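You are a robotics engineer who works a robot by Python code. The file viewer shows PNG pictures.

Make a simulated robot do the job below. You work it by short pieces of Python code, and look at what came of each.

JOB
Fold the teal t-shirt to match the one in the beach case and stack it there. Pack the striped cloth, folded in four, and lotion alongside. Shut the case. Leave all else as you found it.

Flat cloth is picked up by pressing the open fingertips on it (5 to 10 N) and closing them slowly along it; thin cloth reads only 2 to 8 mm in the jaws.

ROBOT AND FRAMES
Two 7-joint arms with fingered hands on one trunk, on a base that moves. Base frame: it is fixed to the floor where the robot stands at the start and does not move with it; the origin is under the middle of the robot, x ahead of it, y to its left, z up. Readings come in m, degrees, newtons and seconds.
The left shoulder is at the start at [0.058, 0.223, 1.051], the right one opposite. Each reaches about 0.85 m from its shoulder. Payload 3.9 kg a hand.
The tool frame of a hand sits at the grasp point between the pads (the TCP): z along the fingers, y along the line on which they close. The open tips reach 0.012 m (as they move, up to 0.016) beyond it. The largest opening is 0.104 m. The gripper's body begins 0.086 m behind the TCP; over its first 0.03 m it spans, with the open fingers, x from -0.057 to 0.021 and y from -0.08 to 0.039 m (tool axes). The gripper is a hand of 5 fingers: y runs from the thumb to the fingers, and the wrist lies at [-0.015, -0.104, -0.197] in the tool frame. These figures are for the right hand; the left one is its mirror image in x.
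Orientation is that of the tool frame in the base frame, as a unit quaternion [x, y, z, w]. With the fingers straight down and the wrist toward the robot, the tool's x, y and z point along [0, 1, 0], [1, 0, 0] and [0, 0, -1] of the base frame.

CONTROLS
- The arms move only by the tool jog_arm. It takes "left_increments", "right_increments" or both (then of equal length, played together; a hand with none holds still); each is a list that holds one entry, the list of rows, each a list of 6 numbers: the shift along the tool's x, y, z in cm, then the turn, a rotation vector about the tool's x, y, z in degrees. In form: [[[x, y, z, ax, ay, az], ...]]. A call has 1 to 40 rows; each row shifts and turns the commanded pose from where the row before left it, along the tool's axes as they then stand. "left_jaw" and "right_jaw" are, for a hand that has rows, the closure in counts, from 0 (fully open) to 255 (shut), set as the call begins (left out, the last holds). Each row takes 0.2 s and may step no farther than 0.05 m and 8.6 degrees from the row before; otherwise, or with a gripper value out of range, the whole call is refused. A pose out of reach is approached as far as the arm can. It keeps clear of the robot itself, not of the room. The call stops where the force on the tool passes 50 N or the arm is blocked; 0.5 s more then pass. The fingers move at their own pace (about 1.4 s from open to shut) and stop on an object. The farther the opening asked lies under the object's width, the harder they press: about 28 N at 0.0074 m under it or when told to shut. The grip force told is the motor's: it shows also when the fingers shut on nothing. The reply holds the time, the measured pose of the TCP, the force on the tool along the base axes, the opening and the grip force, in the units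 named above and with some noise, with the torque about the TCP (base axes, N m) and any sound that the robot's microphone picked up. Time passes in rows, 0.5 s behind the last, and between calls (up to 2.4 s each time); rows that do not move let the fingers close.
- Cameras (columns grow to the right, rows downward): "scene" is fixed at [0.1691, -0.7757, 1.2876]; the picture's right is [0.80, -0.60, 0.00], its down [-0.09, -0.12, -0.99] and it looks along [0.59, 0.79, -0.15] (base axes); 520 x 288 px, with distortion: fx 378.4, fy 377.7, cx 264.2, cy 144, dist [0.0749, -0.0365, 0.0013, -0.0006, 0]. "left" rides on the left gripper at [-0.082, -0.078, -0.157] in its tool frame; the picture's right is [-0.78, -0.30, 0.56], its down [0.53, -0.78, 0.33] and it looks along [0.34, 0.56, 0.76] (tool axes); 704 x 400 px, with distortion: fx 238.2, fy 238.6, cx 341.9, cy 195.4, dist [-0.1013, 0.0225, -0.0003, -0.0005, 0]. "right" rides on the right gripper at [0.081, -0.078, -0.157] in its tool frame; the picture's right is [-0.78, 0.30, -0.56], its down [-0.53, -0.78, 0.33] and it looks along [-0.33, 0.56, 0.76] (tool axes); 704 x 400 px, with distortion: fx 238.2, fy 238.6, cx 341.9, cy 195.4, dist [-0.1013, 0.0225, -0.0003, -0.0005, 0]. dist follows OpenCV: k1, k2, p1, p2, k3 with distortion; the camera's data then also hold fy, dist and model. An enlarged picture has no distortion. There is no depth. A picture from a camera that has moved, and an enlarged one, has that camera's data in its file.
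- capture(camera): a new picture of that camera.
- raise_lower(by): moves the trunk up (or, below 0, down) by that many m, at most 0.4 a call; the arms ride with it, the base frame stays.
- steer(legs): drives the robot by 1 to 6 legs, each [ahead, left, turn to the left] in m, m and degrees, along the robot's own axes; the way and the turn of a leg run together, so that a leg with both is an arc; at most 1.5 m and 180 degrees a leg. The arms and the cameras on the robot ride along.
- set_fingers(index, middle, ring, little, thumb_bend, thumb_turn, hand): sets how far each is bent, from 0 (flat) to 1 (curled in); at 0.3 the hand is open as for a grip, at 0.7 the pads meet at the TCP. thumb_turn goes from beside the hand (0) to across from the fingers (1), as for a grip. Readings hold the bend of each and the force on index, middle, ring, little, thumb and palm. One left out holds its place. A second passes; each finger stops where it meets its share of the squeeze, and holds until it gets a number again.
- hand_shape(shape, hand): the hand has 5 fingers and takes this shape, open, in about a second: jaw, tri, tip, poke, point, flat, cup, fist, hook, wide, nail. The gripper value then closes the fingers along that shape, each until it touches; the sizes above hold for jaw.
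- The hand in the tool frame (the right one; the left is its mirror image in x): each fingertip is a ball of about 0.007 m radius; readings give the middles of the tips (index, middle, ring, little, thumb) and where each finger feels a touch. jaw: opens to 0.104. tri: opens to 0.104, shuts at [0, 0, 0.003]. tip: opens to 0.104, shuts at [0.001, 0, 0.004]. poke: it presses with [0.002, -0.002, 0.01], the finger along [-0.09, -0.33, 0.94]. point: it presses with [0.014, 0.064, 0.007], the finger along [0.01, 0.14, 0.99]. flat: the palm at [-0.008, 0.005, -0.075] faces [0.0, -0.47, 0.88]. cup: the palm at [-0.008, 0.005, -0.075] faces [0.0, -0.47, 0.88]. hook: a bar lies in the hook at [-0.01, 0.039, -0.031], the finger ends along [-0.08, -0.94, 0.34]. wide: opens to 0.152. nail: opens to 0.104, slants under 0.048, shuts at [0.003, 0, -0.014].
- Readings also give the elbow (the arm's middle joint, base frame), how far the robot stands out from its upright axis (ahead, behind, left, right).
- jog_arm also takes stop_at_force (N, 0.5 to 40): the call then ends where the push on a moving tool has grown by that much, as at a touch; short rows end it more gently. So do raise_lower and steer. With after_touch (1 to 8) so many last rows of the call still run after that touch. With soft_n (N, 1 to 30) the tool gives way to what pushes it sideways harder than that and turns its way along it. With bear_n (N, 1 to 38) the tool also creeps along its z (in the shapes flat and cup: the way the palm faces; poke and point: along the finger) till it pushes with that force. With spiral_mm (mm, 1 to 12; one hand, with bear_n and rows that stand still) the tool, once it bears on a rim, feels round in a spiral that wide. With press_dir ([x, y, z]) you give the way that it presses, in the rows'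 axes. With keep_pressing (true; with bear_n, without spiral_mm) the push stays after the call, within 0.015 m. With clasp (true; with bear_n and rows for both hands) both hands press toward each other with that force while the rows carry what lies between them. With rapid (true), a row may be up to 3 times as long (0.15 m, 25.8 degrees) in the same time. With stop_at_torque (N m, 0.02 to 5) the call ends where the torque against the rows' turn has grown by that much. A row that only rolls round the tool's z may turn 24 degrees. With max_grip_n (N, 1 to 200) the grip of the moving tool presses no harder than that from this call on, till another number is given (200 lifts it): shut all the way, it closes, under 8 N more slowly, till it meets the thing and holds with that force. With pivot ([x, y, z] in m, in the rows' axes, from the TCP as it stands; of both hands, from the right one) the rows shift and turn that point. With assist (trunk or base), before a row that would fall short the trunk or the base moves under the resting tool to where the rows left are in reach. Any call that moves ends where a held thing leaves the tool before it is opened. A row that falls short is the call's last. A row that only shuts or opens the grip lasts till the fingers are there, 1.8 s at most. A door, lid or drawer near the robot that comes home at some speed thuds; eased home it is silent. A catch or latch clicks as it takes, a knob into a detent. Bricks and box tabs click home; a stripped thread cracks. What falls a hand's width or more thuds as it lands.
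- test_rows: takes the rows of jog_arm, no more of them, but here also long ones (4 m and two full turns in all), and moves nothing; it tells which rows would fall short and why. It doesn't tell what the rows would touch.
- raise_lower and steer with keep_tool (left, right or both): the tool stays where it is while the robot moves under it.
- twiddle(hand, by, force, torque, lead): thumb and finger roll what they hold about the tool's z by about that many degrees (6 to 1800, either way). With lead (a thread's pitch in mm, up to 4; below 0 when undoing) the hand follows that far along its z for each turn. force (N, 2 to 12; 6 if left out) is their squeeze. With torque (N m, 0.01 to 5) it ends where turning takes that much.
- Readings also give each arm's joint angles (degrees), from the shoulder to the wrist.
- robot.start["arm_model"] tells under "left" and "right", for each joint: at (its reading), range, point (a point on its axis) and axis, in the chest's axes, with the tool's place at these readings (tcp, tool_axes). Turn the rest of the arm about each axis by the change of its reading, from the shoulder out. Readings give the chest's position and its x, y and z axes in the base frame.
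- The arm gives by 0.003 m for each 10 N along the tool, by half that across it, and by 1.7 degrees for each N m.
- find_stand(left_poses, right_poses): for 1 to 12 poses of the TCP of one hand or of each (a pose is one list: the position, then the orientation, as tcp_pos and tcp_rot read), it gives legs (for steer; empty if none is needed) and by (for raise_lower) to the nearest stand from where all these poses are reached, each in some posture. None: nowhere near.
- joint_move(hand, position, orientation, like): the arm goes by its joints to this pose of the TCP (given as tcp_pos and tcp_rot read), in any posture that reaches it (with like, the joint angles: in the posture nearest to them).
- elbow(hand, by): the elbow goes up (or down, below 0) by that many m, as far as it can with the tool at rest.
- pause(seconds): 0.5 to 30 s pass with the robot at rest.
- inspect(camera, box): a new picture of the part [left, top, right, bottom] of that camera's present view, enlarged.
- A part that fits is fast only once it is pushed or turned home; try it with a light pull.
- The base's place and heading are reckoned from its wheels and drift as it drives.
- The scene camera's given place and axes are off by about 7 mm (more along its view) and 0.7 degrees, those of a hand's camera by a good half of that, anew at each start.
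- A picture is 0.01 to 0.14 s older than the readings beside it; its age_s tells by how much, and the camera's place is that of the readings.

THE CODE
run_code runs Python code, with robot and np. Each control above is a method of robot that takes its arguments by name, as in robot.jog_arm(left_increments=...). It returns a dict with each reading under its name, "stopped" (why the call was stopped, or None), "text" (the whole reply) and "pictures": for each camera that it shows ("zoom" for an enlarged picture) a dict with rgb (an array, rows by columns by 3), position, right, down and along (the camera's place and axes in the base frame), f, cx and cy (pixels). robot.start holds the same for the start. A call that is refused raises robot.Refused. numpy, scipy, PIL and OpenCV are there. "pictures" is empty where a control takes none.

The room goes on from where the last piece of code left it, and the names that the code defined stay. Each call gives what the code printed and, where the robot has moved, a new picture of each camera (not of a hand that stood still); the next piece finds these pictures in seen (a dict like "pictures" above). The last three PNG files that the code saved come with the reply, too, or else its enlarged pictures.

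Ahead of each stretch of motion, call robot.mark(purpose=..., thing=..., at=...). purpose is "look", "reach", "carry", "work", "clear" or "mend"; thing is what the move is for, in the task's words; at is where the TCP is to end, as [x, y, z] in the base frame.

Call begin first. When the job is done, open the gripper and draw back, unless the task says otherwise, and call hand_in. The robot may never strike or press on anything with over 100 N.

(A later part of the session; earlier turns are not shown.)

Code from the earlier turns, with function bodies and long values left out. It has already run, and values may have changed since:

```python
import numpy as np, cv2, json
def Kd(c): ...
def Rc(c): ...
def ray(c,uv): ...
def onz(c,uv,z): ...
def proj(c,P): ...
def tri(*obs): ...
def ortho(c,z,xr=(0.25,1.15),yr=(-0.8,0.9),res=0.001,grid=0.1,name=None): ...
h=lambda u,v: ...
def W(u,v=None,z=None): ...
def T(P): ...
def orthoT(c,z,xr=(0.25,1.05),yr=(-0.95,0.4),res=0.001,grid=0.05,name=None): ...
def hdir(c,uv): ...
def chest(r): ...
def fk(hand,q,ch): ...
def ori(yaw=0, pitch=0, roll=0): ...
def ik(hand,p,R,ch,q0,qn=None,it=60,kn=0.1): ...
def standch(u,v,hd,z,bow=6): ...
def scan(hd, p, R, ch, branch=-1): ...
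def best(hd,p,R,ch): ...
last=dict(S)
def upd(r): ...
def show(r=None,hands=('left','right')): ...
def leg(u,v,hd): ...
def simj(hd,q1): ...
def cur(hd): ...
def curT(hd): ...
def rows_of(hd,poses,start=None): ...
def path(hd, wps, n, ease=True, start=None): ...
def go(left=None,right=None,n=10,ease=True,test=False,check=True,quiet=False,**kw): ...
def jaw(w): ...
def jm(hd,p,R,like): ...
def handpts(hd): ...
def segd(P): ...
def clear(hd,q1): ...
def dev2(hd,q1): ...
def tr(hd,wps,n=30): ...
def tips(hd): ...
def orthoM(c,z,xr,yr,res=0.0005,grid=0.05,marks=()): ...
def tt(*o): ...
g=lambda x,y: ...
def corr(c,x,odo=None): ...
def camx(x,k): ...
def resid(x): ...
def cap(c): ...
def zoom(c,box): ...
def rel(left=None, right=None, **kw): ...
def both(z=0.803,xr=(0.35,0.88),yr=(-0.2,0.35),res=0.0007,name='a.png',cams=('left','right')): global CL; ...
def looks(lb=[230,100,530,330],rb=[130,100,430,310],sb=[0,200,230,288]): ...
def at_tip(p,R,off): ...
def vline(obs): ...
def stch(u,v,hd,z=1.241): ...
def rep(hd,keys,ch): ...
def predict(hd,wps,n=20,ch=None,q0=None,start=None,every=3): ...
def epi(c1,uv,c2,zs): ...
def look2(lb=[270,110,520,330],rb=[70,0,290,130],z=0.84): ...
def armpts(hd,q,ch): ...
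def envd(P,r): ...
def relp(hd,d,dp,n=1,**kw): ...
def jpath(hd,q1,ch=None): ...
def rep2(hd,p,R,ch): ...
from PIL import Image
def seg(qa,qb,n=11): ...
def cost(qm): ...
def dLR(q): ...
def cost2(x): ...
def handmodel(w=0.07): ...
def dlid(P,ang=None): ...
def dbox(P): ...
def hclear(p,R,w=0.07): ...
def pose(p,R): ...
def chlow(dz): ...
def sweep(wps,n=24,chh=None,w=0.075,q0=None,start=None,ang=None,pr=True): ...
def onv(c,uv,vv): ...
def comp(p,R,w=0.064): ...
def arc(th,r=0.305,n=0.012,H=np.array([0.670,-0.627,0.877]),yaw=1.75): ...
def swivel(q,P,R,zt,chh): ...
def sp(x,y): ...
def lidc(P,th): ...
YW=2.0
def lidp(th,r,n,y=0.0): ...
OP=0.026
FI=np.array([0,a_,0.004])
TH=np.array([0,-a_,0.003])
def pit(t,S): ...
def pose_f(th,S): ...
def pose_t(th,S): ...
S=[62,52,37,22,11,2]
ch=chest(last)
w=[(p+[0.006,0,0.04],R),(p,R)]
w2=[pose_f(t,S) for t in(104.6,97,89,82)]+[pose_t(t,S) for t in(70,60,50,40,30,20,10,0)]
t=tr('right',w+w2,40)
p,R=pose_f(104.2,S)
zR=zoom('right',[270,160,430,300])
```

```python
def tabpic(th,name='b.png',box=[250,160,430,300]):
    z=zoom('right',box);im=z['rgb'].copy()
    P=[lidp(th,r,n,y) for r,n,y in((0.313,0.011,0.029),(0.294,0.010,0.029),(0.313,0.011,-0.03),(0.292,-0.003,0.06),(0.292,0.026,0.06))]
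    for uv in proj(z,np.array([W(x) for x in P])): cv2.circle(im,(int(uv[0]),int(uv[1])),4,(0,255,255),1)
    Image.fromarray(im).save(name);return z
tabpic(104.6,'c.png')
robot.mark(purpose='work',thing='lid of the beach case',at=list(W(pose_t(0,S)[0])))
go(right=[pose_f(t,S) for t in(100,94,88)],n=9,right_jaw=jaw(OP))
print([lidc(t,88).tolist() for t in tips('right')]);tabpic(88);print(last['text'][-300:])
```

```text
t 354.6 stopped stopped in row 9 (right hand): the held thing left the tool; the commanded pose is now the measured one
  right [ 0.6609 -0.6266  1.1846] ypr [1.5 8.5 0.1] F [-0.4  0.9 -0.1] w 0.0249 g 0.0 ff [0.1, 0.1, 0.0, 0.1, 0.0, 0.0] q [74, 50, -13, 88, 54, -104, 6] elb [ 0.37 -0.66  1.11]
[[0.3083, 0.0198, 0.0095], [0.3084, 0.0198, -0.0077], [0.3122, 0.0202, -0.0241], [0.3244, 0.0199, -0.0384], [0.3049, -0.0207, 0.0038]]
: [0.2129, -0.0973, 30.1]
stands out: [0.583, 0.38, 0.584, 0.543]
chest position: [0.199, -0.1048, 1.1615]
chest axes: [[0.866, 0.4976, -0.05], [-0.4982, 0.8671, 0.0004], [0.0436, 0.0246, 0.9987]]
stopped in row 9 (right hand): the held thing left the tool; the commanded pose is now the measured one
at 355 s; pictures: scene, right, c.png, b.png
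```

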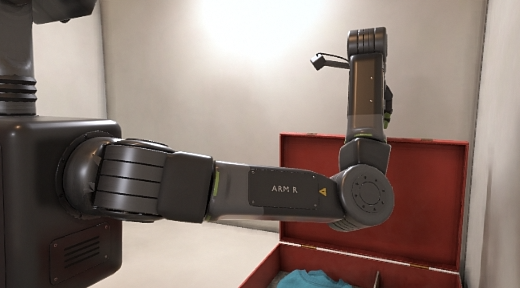

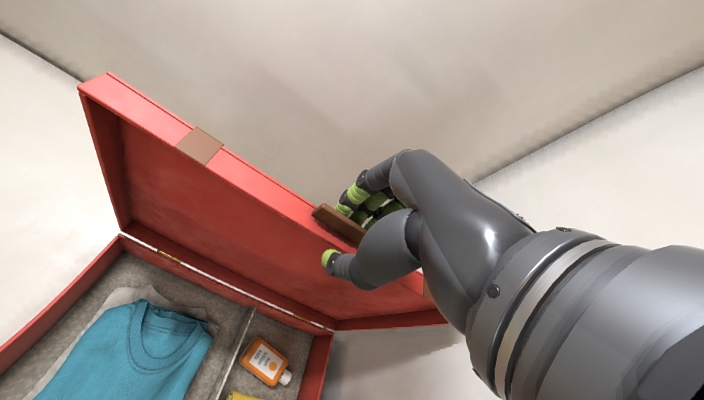

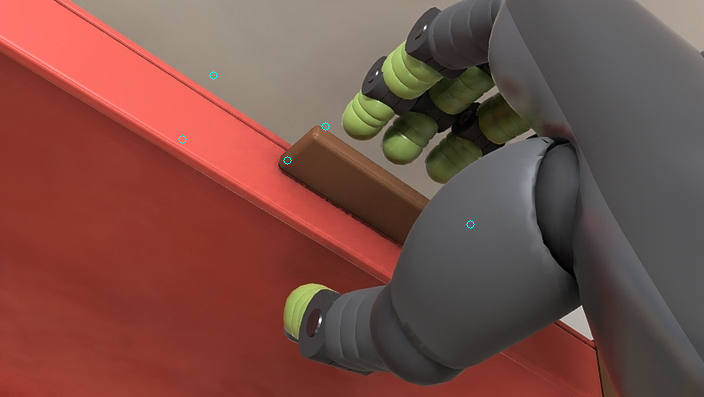

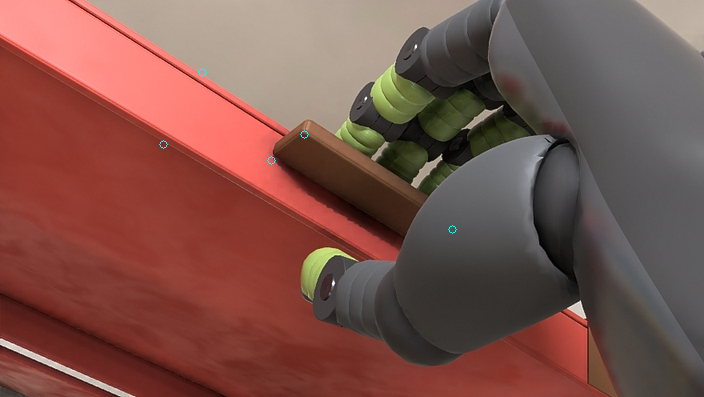

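```python
zc=zoom('right',[50,50,170,118]);zs=zoom('scene',[265,120,315,148])
Image.fromarray(zc['rgb']).save('b.png');Image.fromarray(zs['rgb']).save('c.png');print(zc['rgb'].shape,zs['rgb'].shape)
upd(robot.pause(seconds=0.5)) if False else None
```

```text
(397, 704, 3) (289, 520, 3)
at 355 s; pictures: b.png, c.png
```

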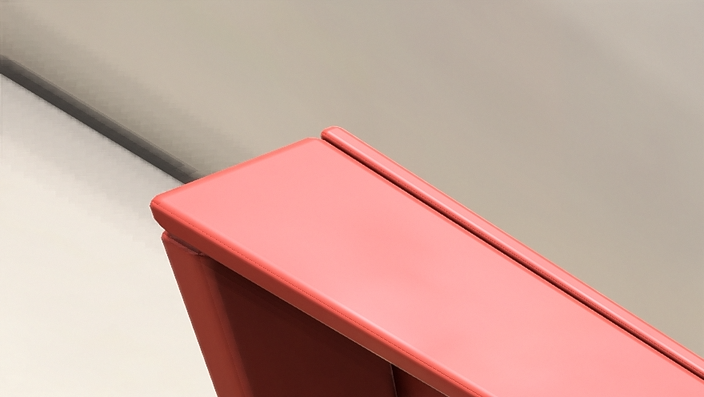

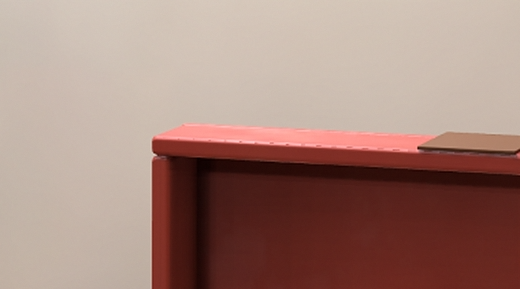

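```python
A,e=tt((zc,(150,199)),(zs,(153,139)));B,e2=tt((zc,(334,125)),(zs,(186,124)));print(A,e,B,e2)
for th in(88,89,90): print(th,lidc(A,th),lidc(B,th))
z=zoom('right',[250,160,430,300])
for nm,uv in(('TL',(304,122)),('BL',(274,151))):
    o,v=ray(z,uv);o=T(o);v=T(v);v/=np.linalg.norm(v);Ps=o+np.linspace(0.12,0.25,131)[:,None]*v
    L=np.array([lidc(x,89) for x in Ps]);print(nm,[L[np.argmin(abs(L[:,0]-r))].tolist() for r in((0.310,0.313,0.316) if nm=='TL' else(0.291,0.294,0.297))])
```

```text
[ 0.6546 -0.4206  1.168 ] [0.0012, 0.0012] [ 0.678  -0.4202  1.1693] [0.0014, 0.0014]
88 [2.932e-01 2.000e-04 2.099e-01] [0.2937 0.0236 0.2095]
89 [ 0.2931 -0.005   0.2099] [0.294  0.0185 0.2095]
90 [ 0.293  -0.0101  0.2099] [0.2943 0.0133 0.2095]
TL [[0.3098, 0.0122, 0.0291], [0.3127, 0.0098, 0.0303], [0.3157, 0.0074, 0.0314]]
BL [[0.2908, 0.0108, 0.0281], [0.294, 0.0086, 0.0292], [0.2971, 0.0064, 0.0302]]
at 355 s; pictures: 616_zoom.png
```

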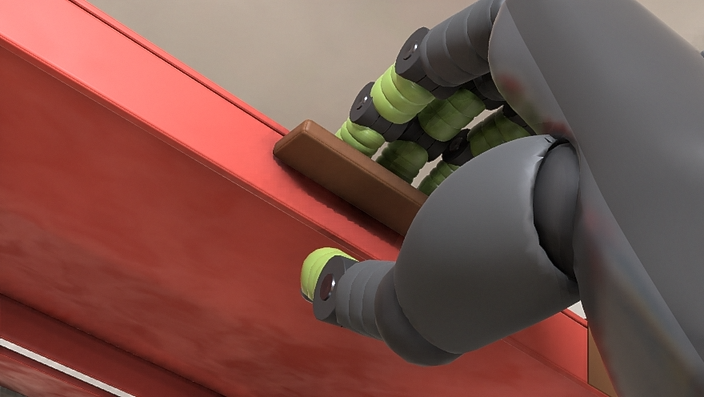

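```python
def pose_t(th,S,r=0.3033): return at_tip(lidp(th,r,0.003,0.004),ori(YW,pit(th,S),0),TH)
go(right=[pose_f(82,S),pose_t(72,S),pose_t(66,S)],n=9)
print([lidc(t,66).tolist() for t in tips('right')]);tabpic(66)
```

```text
t 356.9 stopped None
  right [ 0.5668 -0.6297  1.1656] ypr [ 2.  22.2 -0.5] F [-1.8  0.2  6.6] w 0.0263 g 0.0 ff [0.0, 6.9, 0.1, 0.0, 0.0, 0.0] q [37, 63, 19, 116, 66, -93, 13] elb [ 0.25 -0.71  1.05]
[[0.3038, 0.0418, 0.0098], [0.3035, 0.0413, -0.0073], [0.3079, 0.043, -0.0238], [0.3202, 0.0445, -0.0379], [0.3063, 0.0011, 0.0038]]
at 357 s; pictures: scene, right, b.png
```

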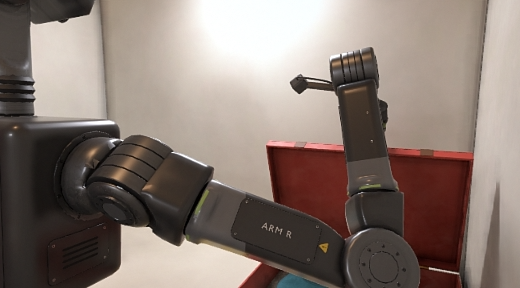

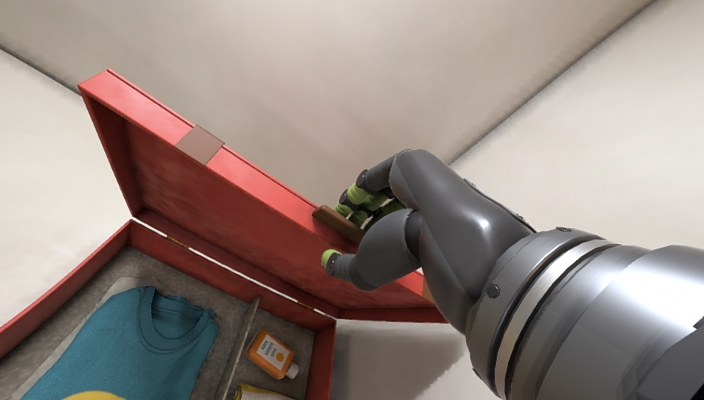

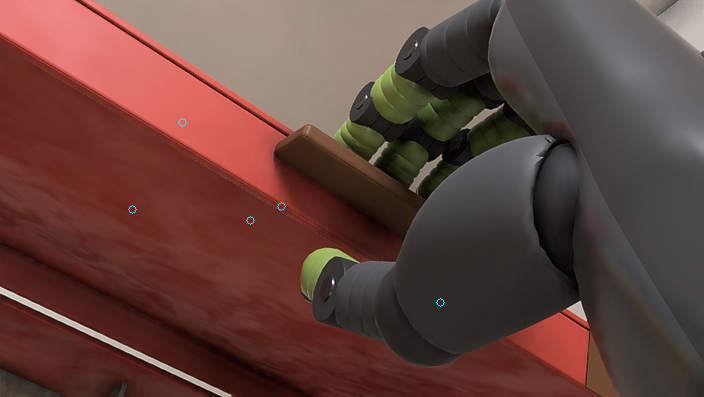

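```python
def pt(th,pitch,r=0.3062,n=0.003): return at_tip(lidp(th,r,n,0.004),ori(YW,pitch,0),TH)
go(right=[pt(64.5,29),pt(58,35)],n=6)
print([lidc(t,58).tolist() for t in tips('right')]);tabpic(58)
```

```text
t 359.5 stopped None
  right [ 0.5294 -0.6296  1.1482] ypr [ 2.  34.4  0.4] F [-0.4 -0.5 -0.8] w 0.0263 g 0.1 ff [0.0, 0.1, 0.1, 0.1, 0.5, 0.1] q [21, 48, 44, 128, 63, -91, 5] elb [ 0.23 -0.67  0.96]
[[0.3042, 0.0438, 0.0112], [0.305, 0.0438, -0.0055], [0.3079, 0.0447, -0.0223], [0.32, 0.0454, -0.0366], [0.3031, 0.0037, 0.0055]]
at 359 s; pictures: scene, right, b.png
```

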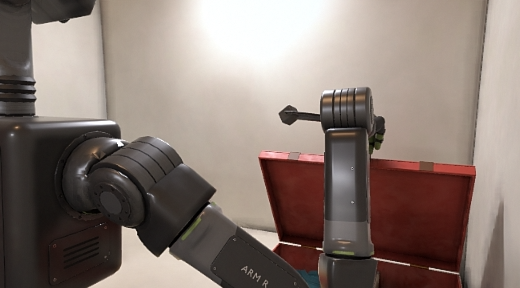

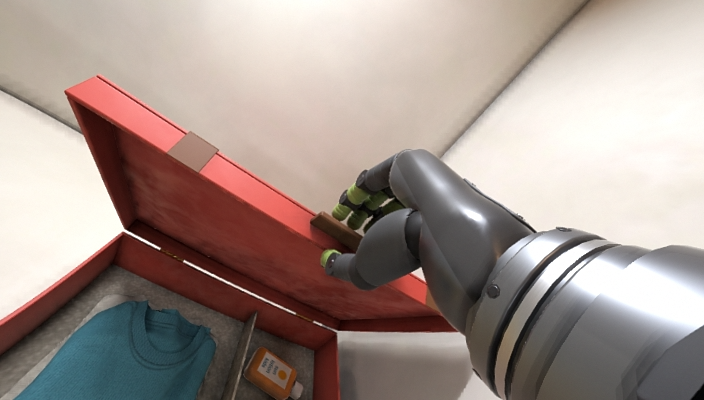

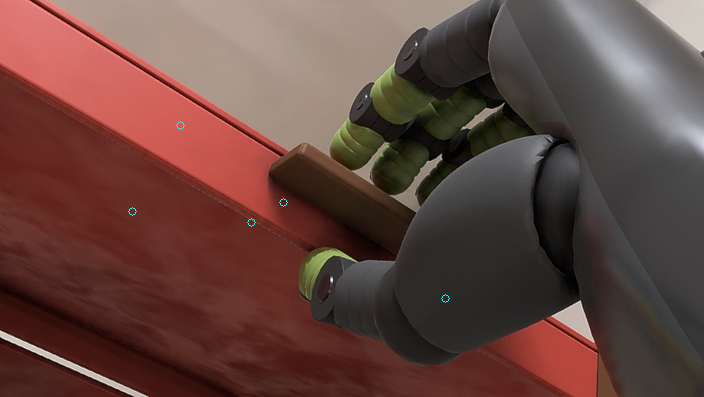

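```python
zc=zoom('right',[40,55,160,123]);zs=zoom('scene',[245,140,295,168])
Image.fromarray(zc['rgb']).save('b.png');Image.fromarray(zs['rgb']).save('c.png')
zt=zoom('right',[290,200,380,280]);Image.fromarray(zt['rgb']).save('a.png')
```

```text
at 359 s; pictures: b.png, c.png, a.png
```

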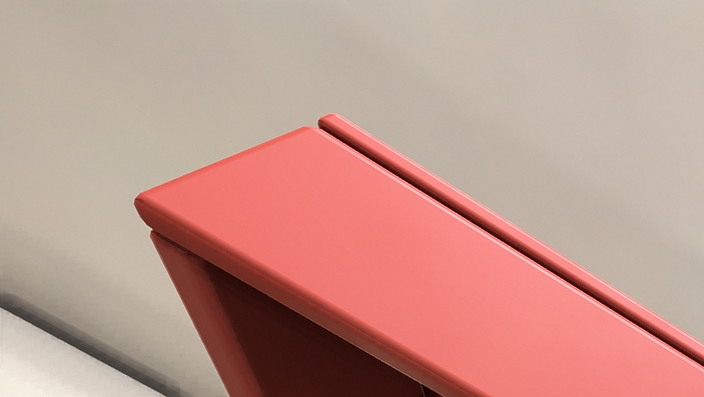

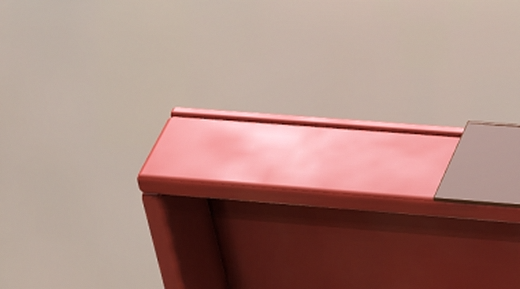

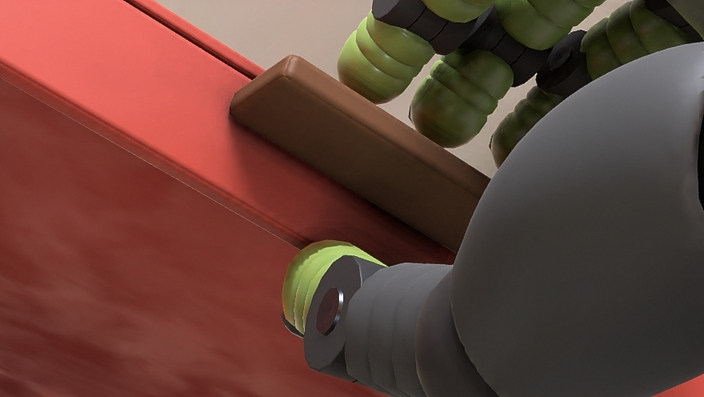

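```python
A2,e=tt((zc,(135,198)),(zs,(138,177)));B2,e2=tt((zc,(331,112)),(zs,(174,106)));print(A2,e,B2,e2)
for th in(60,61,62): print(th,lidc(A2,th),lidc(B2,th))
th=61
for nm,uv in(('TL',(286,62)),('BL',(231,110))):
    o,v=ray(zt,uv);o=T(o);v=T(v);v/=np.linalg.norm(v);Ps=o+np.linspace(0.12,0.25,131)[:,None]*v
    L=np.array([lidc(x,th) for x in Ps]);print(nm,[L[np.argmin(abs(L[:,0]-r))].tolist() for r in((0.310,0.313,0.316,0.319) if nm=='TL' else(0.291,0.294,0.297,0.30))])
print([lidc(t,th).tolist() for t in tips('right')],last.get('right_touch'))
print(proj(zt,np.array([W(t) for t in tips('right')])).round())
```

```text
[ 0.5225 -0.4207  1.1294] [0.001, 0.001] [ 0.5427 -0.4202  1.142 ] [0.0011, 0.0011]
60 [0.2914 0.0041 0.2144] [0.2922 0.0279 0.2142]
61 [ 0.2914 -0.001   0.2144] [0.2926 0.0228 0.2142]
62 [ 0.2913 -0.006   0.2144] [0.293  0.0177 0.2142]
TL [[0.31, 0.0152, 0.0291], [0.3132, 0.0131, 0.0303], [0.3163, 0.0109, 0.0315], [0.3187, 0.0092, 0.0324]]
BL [[0.2907, 0.0138, 0.0284], [0.294, 0.0118, 0.0295], [0.2973, 0.0098, 0.0306], [0.2997, 0.0083, 0.0314]]
[[0.3061, 0.0278, 0.0112], [0.3069, 0.0278, -0.0055], [0.3098, 0.0285, -0.0223], [0.322, 0.0286, -0.0366], [0.3029, -0.0122, 0.0055]] [None, None, None, None, [0.0005, -0.0148, 0.0058]]
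[[377.  66.]
 [451. 111.]
 [530. 147.]
 [632. 165.]
 [330. 286.]]
at 359 s; pictures: none, as the robot has not moved
```

```python
def pp(th): return float(np.interp(th,[-5,0,15,30,45,58],[63,62,57,51,43,35]))
wA=[pt(t,pp(t),0.3072) for t in(55,48,41,34)]
wB=[pt(t,pp(t),0.3065) for t in(26,18,10,4,-1)]
predict('right',wA+wB,n=16,every=2);print(tr('right',wA+wB,30))
go(right=wA,n=10)
print([lidc(t,34).tolist() for t in tips('right')],last.get('right_touch'))
zt=zoom('right',[280,190,390,290]);Image.fromarray(zt['rgb']).save('a.png')
```

```text
[ 0.49 -0.63  1.13] [15, 39, 55, 134, 66, -92, -1] elb [ 0.22 -0.63  0.92] err 0.0
   [ 0.46 -0.63  1.1 ] [10, 29, 65, 138, 70, -90, -10] elb [ 0.2  -0.59  0.89] err 0.0
   [ 0.44 -0.63  1.08] [6, 19, 74, 140, 77, -89, -20] elb [ 0.18 -0.54  0.86] err 0.0
   [ 0.41 -0.64  1.04] [3, 9, 80, 139, 83, -87, -32] elb [ 0.16 -0.48  0.84] err 0.0
   [ 0.4  -0.64  1.01] [2, 1, 85, 136, 89, -86, -44] elb [ 0.15 -0.44  0.83] err 0.0
   [ 0.38 -0.64  0.97] [1, -6, 88, 131, 94, -87, -55] elb [ 0.15 -0.4   0.83] err 0.0
   [ 0.38 -0.64  0.93] [1, -10, 89, 124, 98, -88, -66] elb [ 0.15 -0.38  0.83] err 0.0
   [ 0.37 -0.64  0.89] [2, -12, 90, 117, 101, -90, -76] elb [ 0.15 -0.36  0.84] err 0.0
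every row is in reach
t 362.0 stopped None
  right [ 0.4302 -0.6361  1.0656] ypr [ 2.  48.9 -0.2] F [-2.3  0.6 -0.1] w 0.0248 g 0.1 ff [0.0, 0.0, 0.1, 0.0, 2.2, 0.1] q [5, 16, 76, 140, 79, -87, -24] elb [ 0.17 -0.52  0.85]
[[0.3009, 0.0418, 0.0081], [0.3018, 0.042, -0.0086], [0.3047, 0.0434, -0.0254], [0.3168, 0.0461, -0.0397], [0.3064, 0.0021, 0.0024]] [None, None, None, None, [-0.0025, -0.021, 0.0116]]
at 362 s; pictures: scene, right, a.png
```

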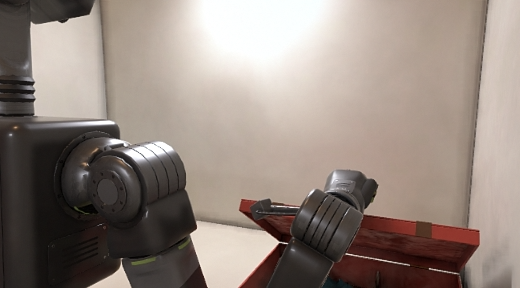

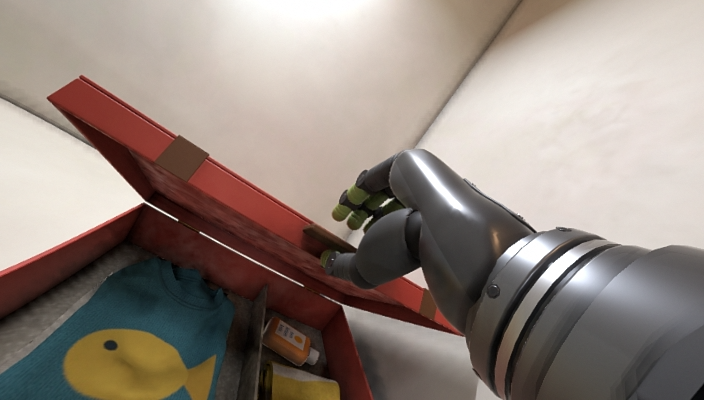

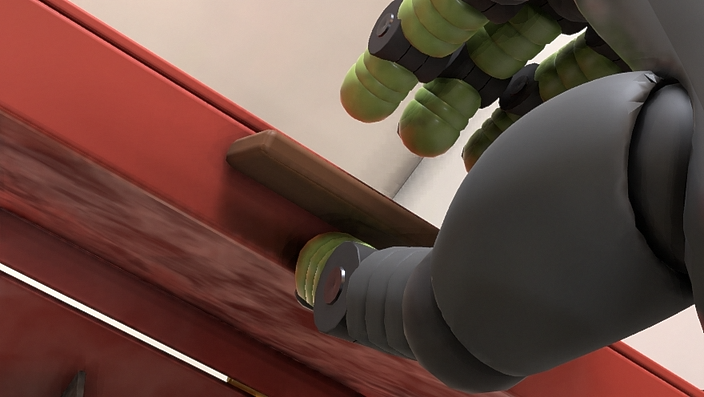

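```python
wB=[pt(t,pp(t),0.3078) for t in(28,21,14,7)]
go(right=wB,n=10)
print([lidc(t,7).tolist() for t in tips('right')],last.get('right_touch'))
zt=zoom('right',[280,190,390,290]);Image.fromarray(zt['rgb']).save('a.png')
```

```text
t 364.6 stopped None
  right [ 0.3739 -0.6349  0.9341] ypr [ 1.7 59.5  0.3] F [-0.4  0.1 -1.1] w 0.0252 g 0.1 ff [0.0, 0.1, 0.1, 0.0, 1.1, 0.0] q [-11, -9, 80, 125, 104, -75, -67] elb [ 0.08 -0.38  0.84]
[[0.2917, 0.0389, 0.0112], [0.2925, 0.0392, -0.0054], [0.2949, 0.0414, -0.0224], [0.3056, 0.0473, -0.0366], [0.3082, 0.0024, 0.0057]] [None, None, None, None, [0.0001, -0.0178, -0.0068]]
at 365 s; pictures: scene, right, a.png
```

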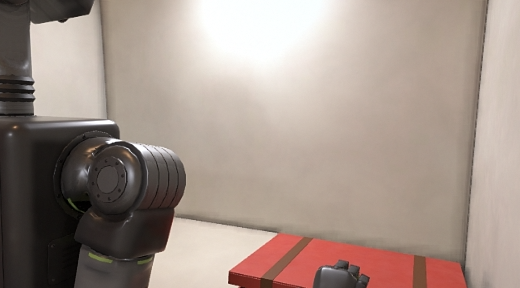

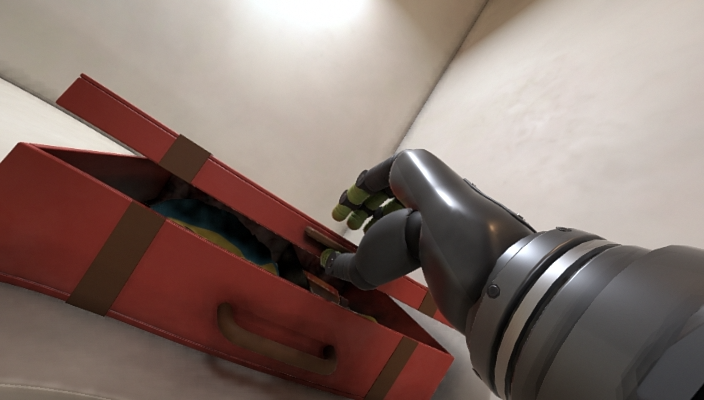

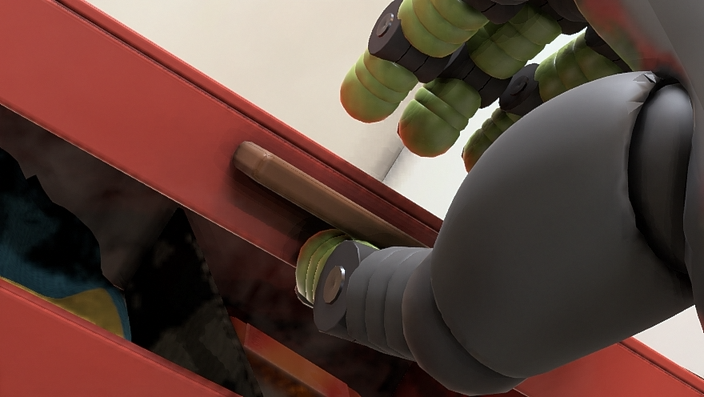

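```python
r=go(right=[pt(3.5,61,0.3088),pt(-0.3,62,0.3088)],n=11)
print([lidc(t,0).tolist() for t in tips('right')],last.get('right_touch'));print([l for l in r['text'].split('\n') if 'sound' in l.lower() or 'heard' in l.lower() or 'click' in l.lower() or 'thud' in l.lower()])
zt=zoom('right',[200,150,420,320]);Image.fromarray(zt['rgb']).save('a.png')
```

```text
t 367.9 stopped None
  right [ 0.371  -0.6376  0.8953] ypr [ 2.4 62.3 -0.4] F [-0.9  0.4  1.8] w 0.0274 g 0.1 ff [0.4, 0.5, 0.0, 0.0, 0.0, 0.0] q [-26, -6, 66, 117, 120, -62, -86] elb [ 0.01 -0.4   0.87]
[[0.2886, 0.036, 0.0088], [0.2894, 0.0364, -0.0079], [0.2915, 0.0389, -0.0248], [0.3017, 0.0456, -0.039], [0.3077, 0.0007, 0.0029]] [[0.0063, 0.0149, 0.007], [-0.0119, 0.0146, 0.0068], None, None, None]
[]
at 368 s; pictures: scene, right, a.png
```

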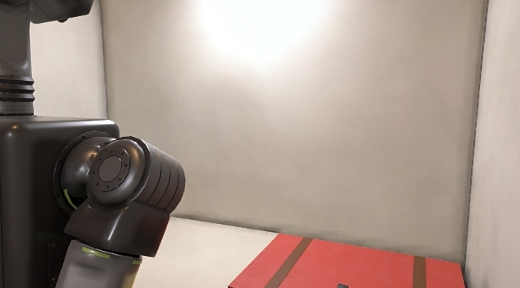

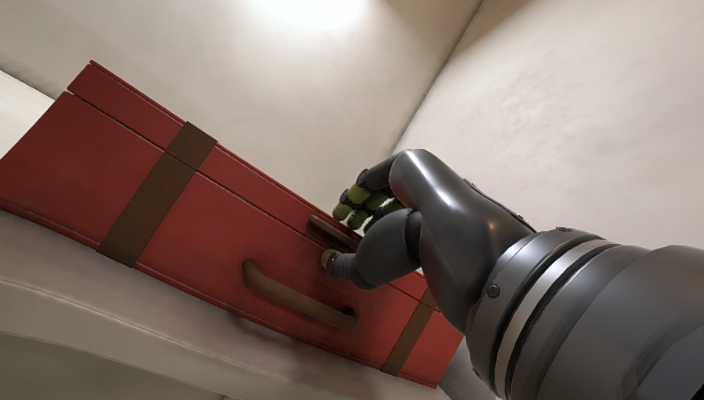

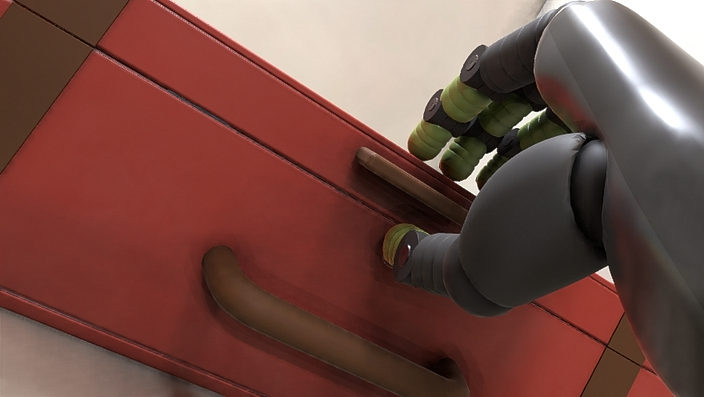

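```python
print(r['text'][-900:])
a=zoom('right',[40,50,160,130])['rgb'];b=zoom('right',[380,260,480,340])['rgb']
Image.fromarray(np.hstack([a,b])).save('a.png')
```

```text
.452, 0.252]
right_force: [-1.0, -0.1, 1.8]
right_torque: [-0.02, -0.02, 0.02]
right_width: 0.0274
right_gripper_force: 0.1
right_shape: jaw
right_bend: [0.6, 0.6, 0.6, 0.6, 0.6, 1.0]
right_finger forces: [0.4, 0.5, 0.0, 0.0, 0.0, 0.0]
right_fingertips: [[0.0058, 0.0197, 0.0038], [-0.0109, 0.0197, 0.0029], [-0.0278, 0.0208, -0.0001], [-0.042, 0.022, -0.0123], [0.0001, -0.0204, 0.0032]]
right_touch: [[0.0063, 0.0149, 0.007], [-0.0119, 0.0146, 0.0068], -, -, -]
right_joint angles: [-26.0, -6.2, 66.2, 117.0, 120.0, -61.7, -85.5]
right_elbow: [0.2047, -0.3394, 0.87]
right joints allow a turn about the tool's z of: [10.0, -150.0]
trunk travel left (down, up): [-0.277, 0.115]
robot x, y, heading: [0.2129, -0.0973, 30.1]
stands out: [0.481, 0.382, 0.585, 0.514]
chest position: [0.1953, -0.1044, 1.1617]
chest axes: [[0.8661, 0.4976, -0.0477], [-0.4982, 0.8671, -0.0005], [0.0411, 0.0242, 0.9989]]
at 368 s; pictures: a.png
```

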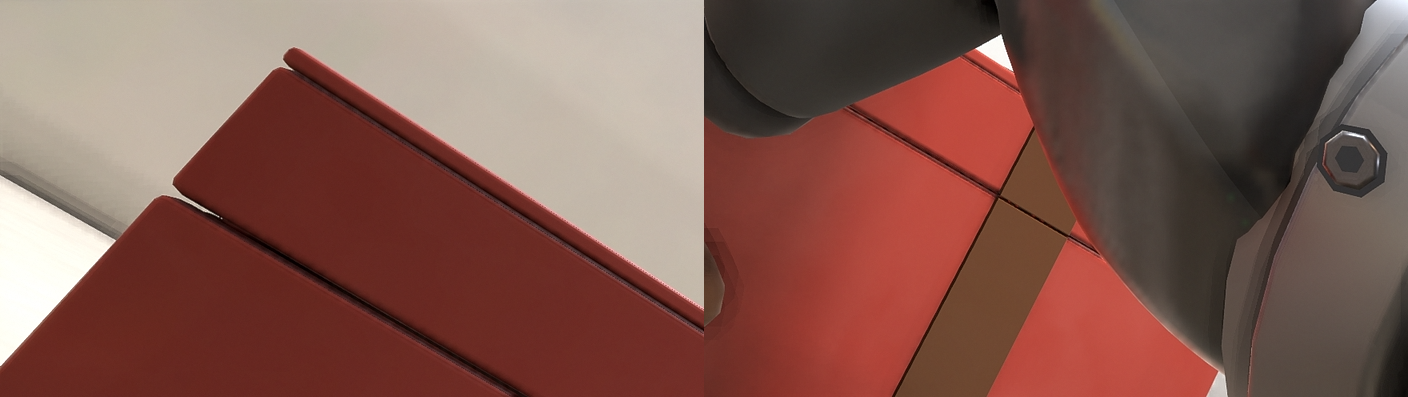

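```python
robot.mark(purpose='clear',thing='lid of the beach case',at=list(W(0.30,-0.66,0.97)))
w=[((0.352,-0.638,0.897),ori(2,62,0)),((0.322,-0.642,0.908),ori(2,61,0)),((0.30,-0.66,0.97),ori(4,56,0))]
print(tr('right',w,12));predict('right',w,n=9)
go(right=w,n=10,right_jaw=jaw(0.05))
```

```text
every row is in reach
   [ 0.33 -0.64  0.9 ] [-30, -7, 71, 117, 124, -65, -85] elb [-0.02 -0.39  0.88] err 0.0
   [ 0.31 -0.65  0.93] [-34, -4, 74, 120, 126, -65, -80] elb [-0.04 -0.4   0.89] err 0.0
   [ 0.3  -0.66  0.97] [-39, 1, 79, 123, 128, -63, -71] elb [-0.06 -0.43  0.91] err 0.0
t 370.4 stopped None
  right [ 0.2975 -0.6596  0.97  ] ypr [ 3.8 56.   0.2] F [ 0.3  0.1 -0.7] w 0.0503 g 0.0 ff [0.0, 0.0, 0.0, 0.0, 0.1, 0.0] q [-49, 3, 73, 124, 138, -55, -80] elb [-0.1  -0.45  0.95]
at 370 s; pictures: scene, right
```

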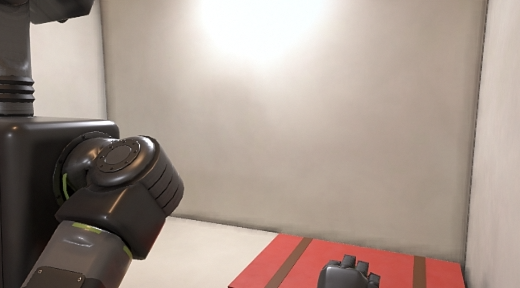

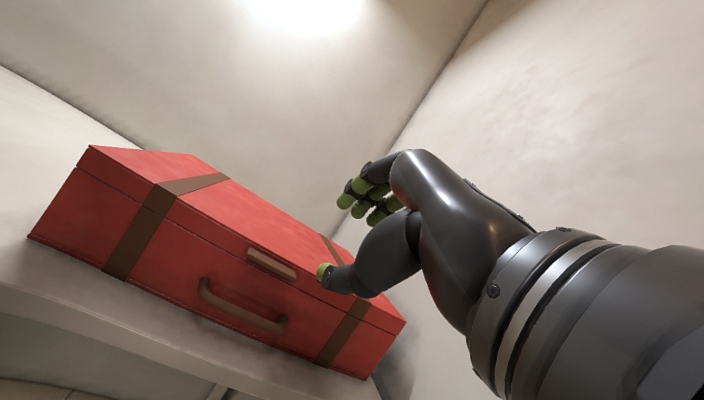

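```python
Image.fromarray(zoom('right',[10,120,430,390])['rgb']).save('a.png')
Image.fromarray(cap('left')['rgb']).save('b.png')
show()
```

```text
t 370.4 stopped None
  left [0.5457 0.0207 0.9197] ypr [-19.9   0.3   0.2] F [ 0.3 -0.2  0. ] w 0.0498 g 0.0 ff [0.0, 0.0, 0.0, 0.0, 0.0, 0.0] q [55, 64, -56, 131, 53, -71, 43] elb [0.29 0.32 1.07]
  right [ 0.2975 -0.6596  0.97  ] ypr [ 3.8 56.   0.2] F [ 0.3  0.1 -0.7] w 0.0503 g 0.0 ff [0.0, 0.0, 0.0, 0.0, 0.1, 0.0] q [-49, 3, 73, 124, 138, -55, -80] elb [-0.1  -0.45  0.95]
at 370 s; pictures: a.png, b.png
```

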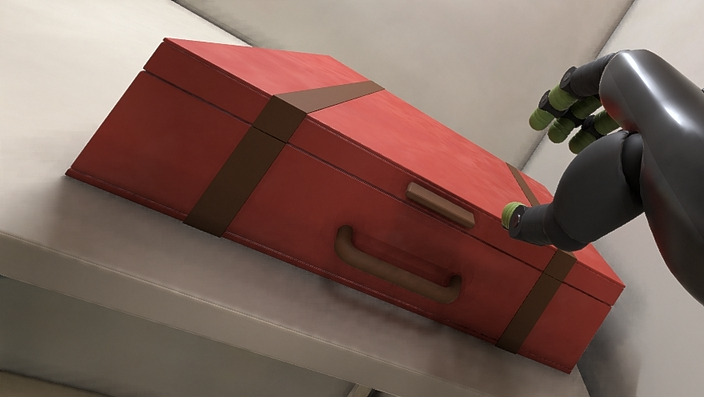

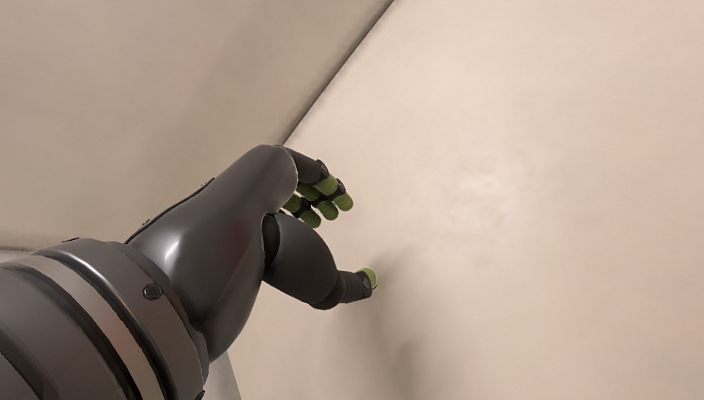

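Request:
hand_in()

```text
Handed in.
```

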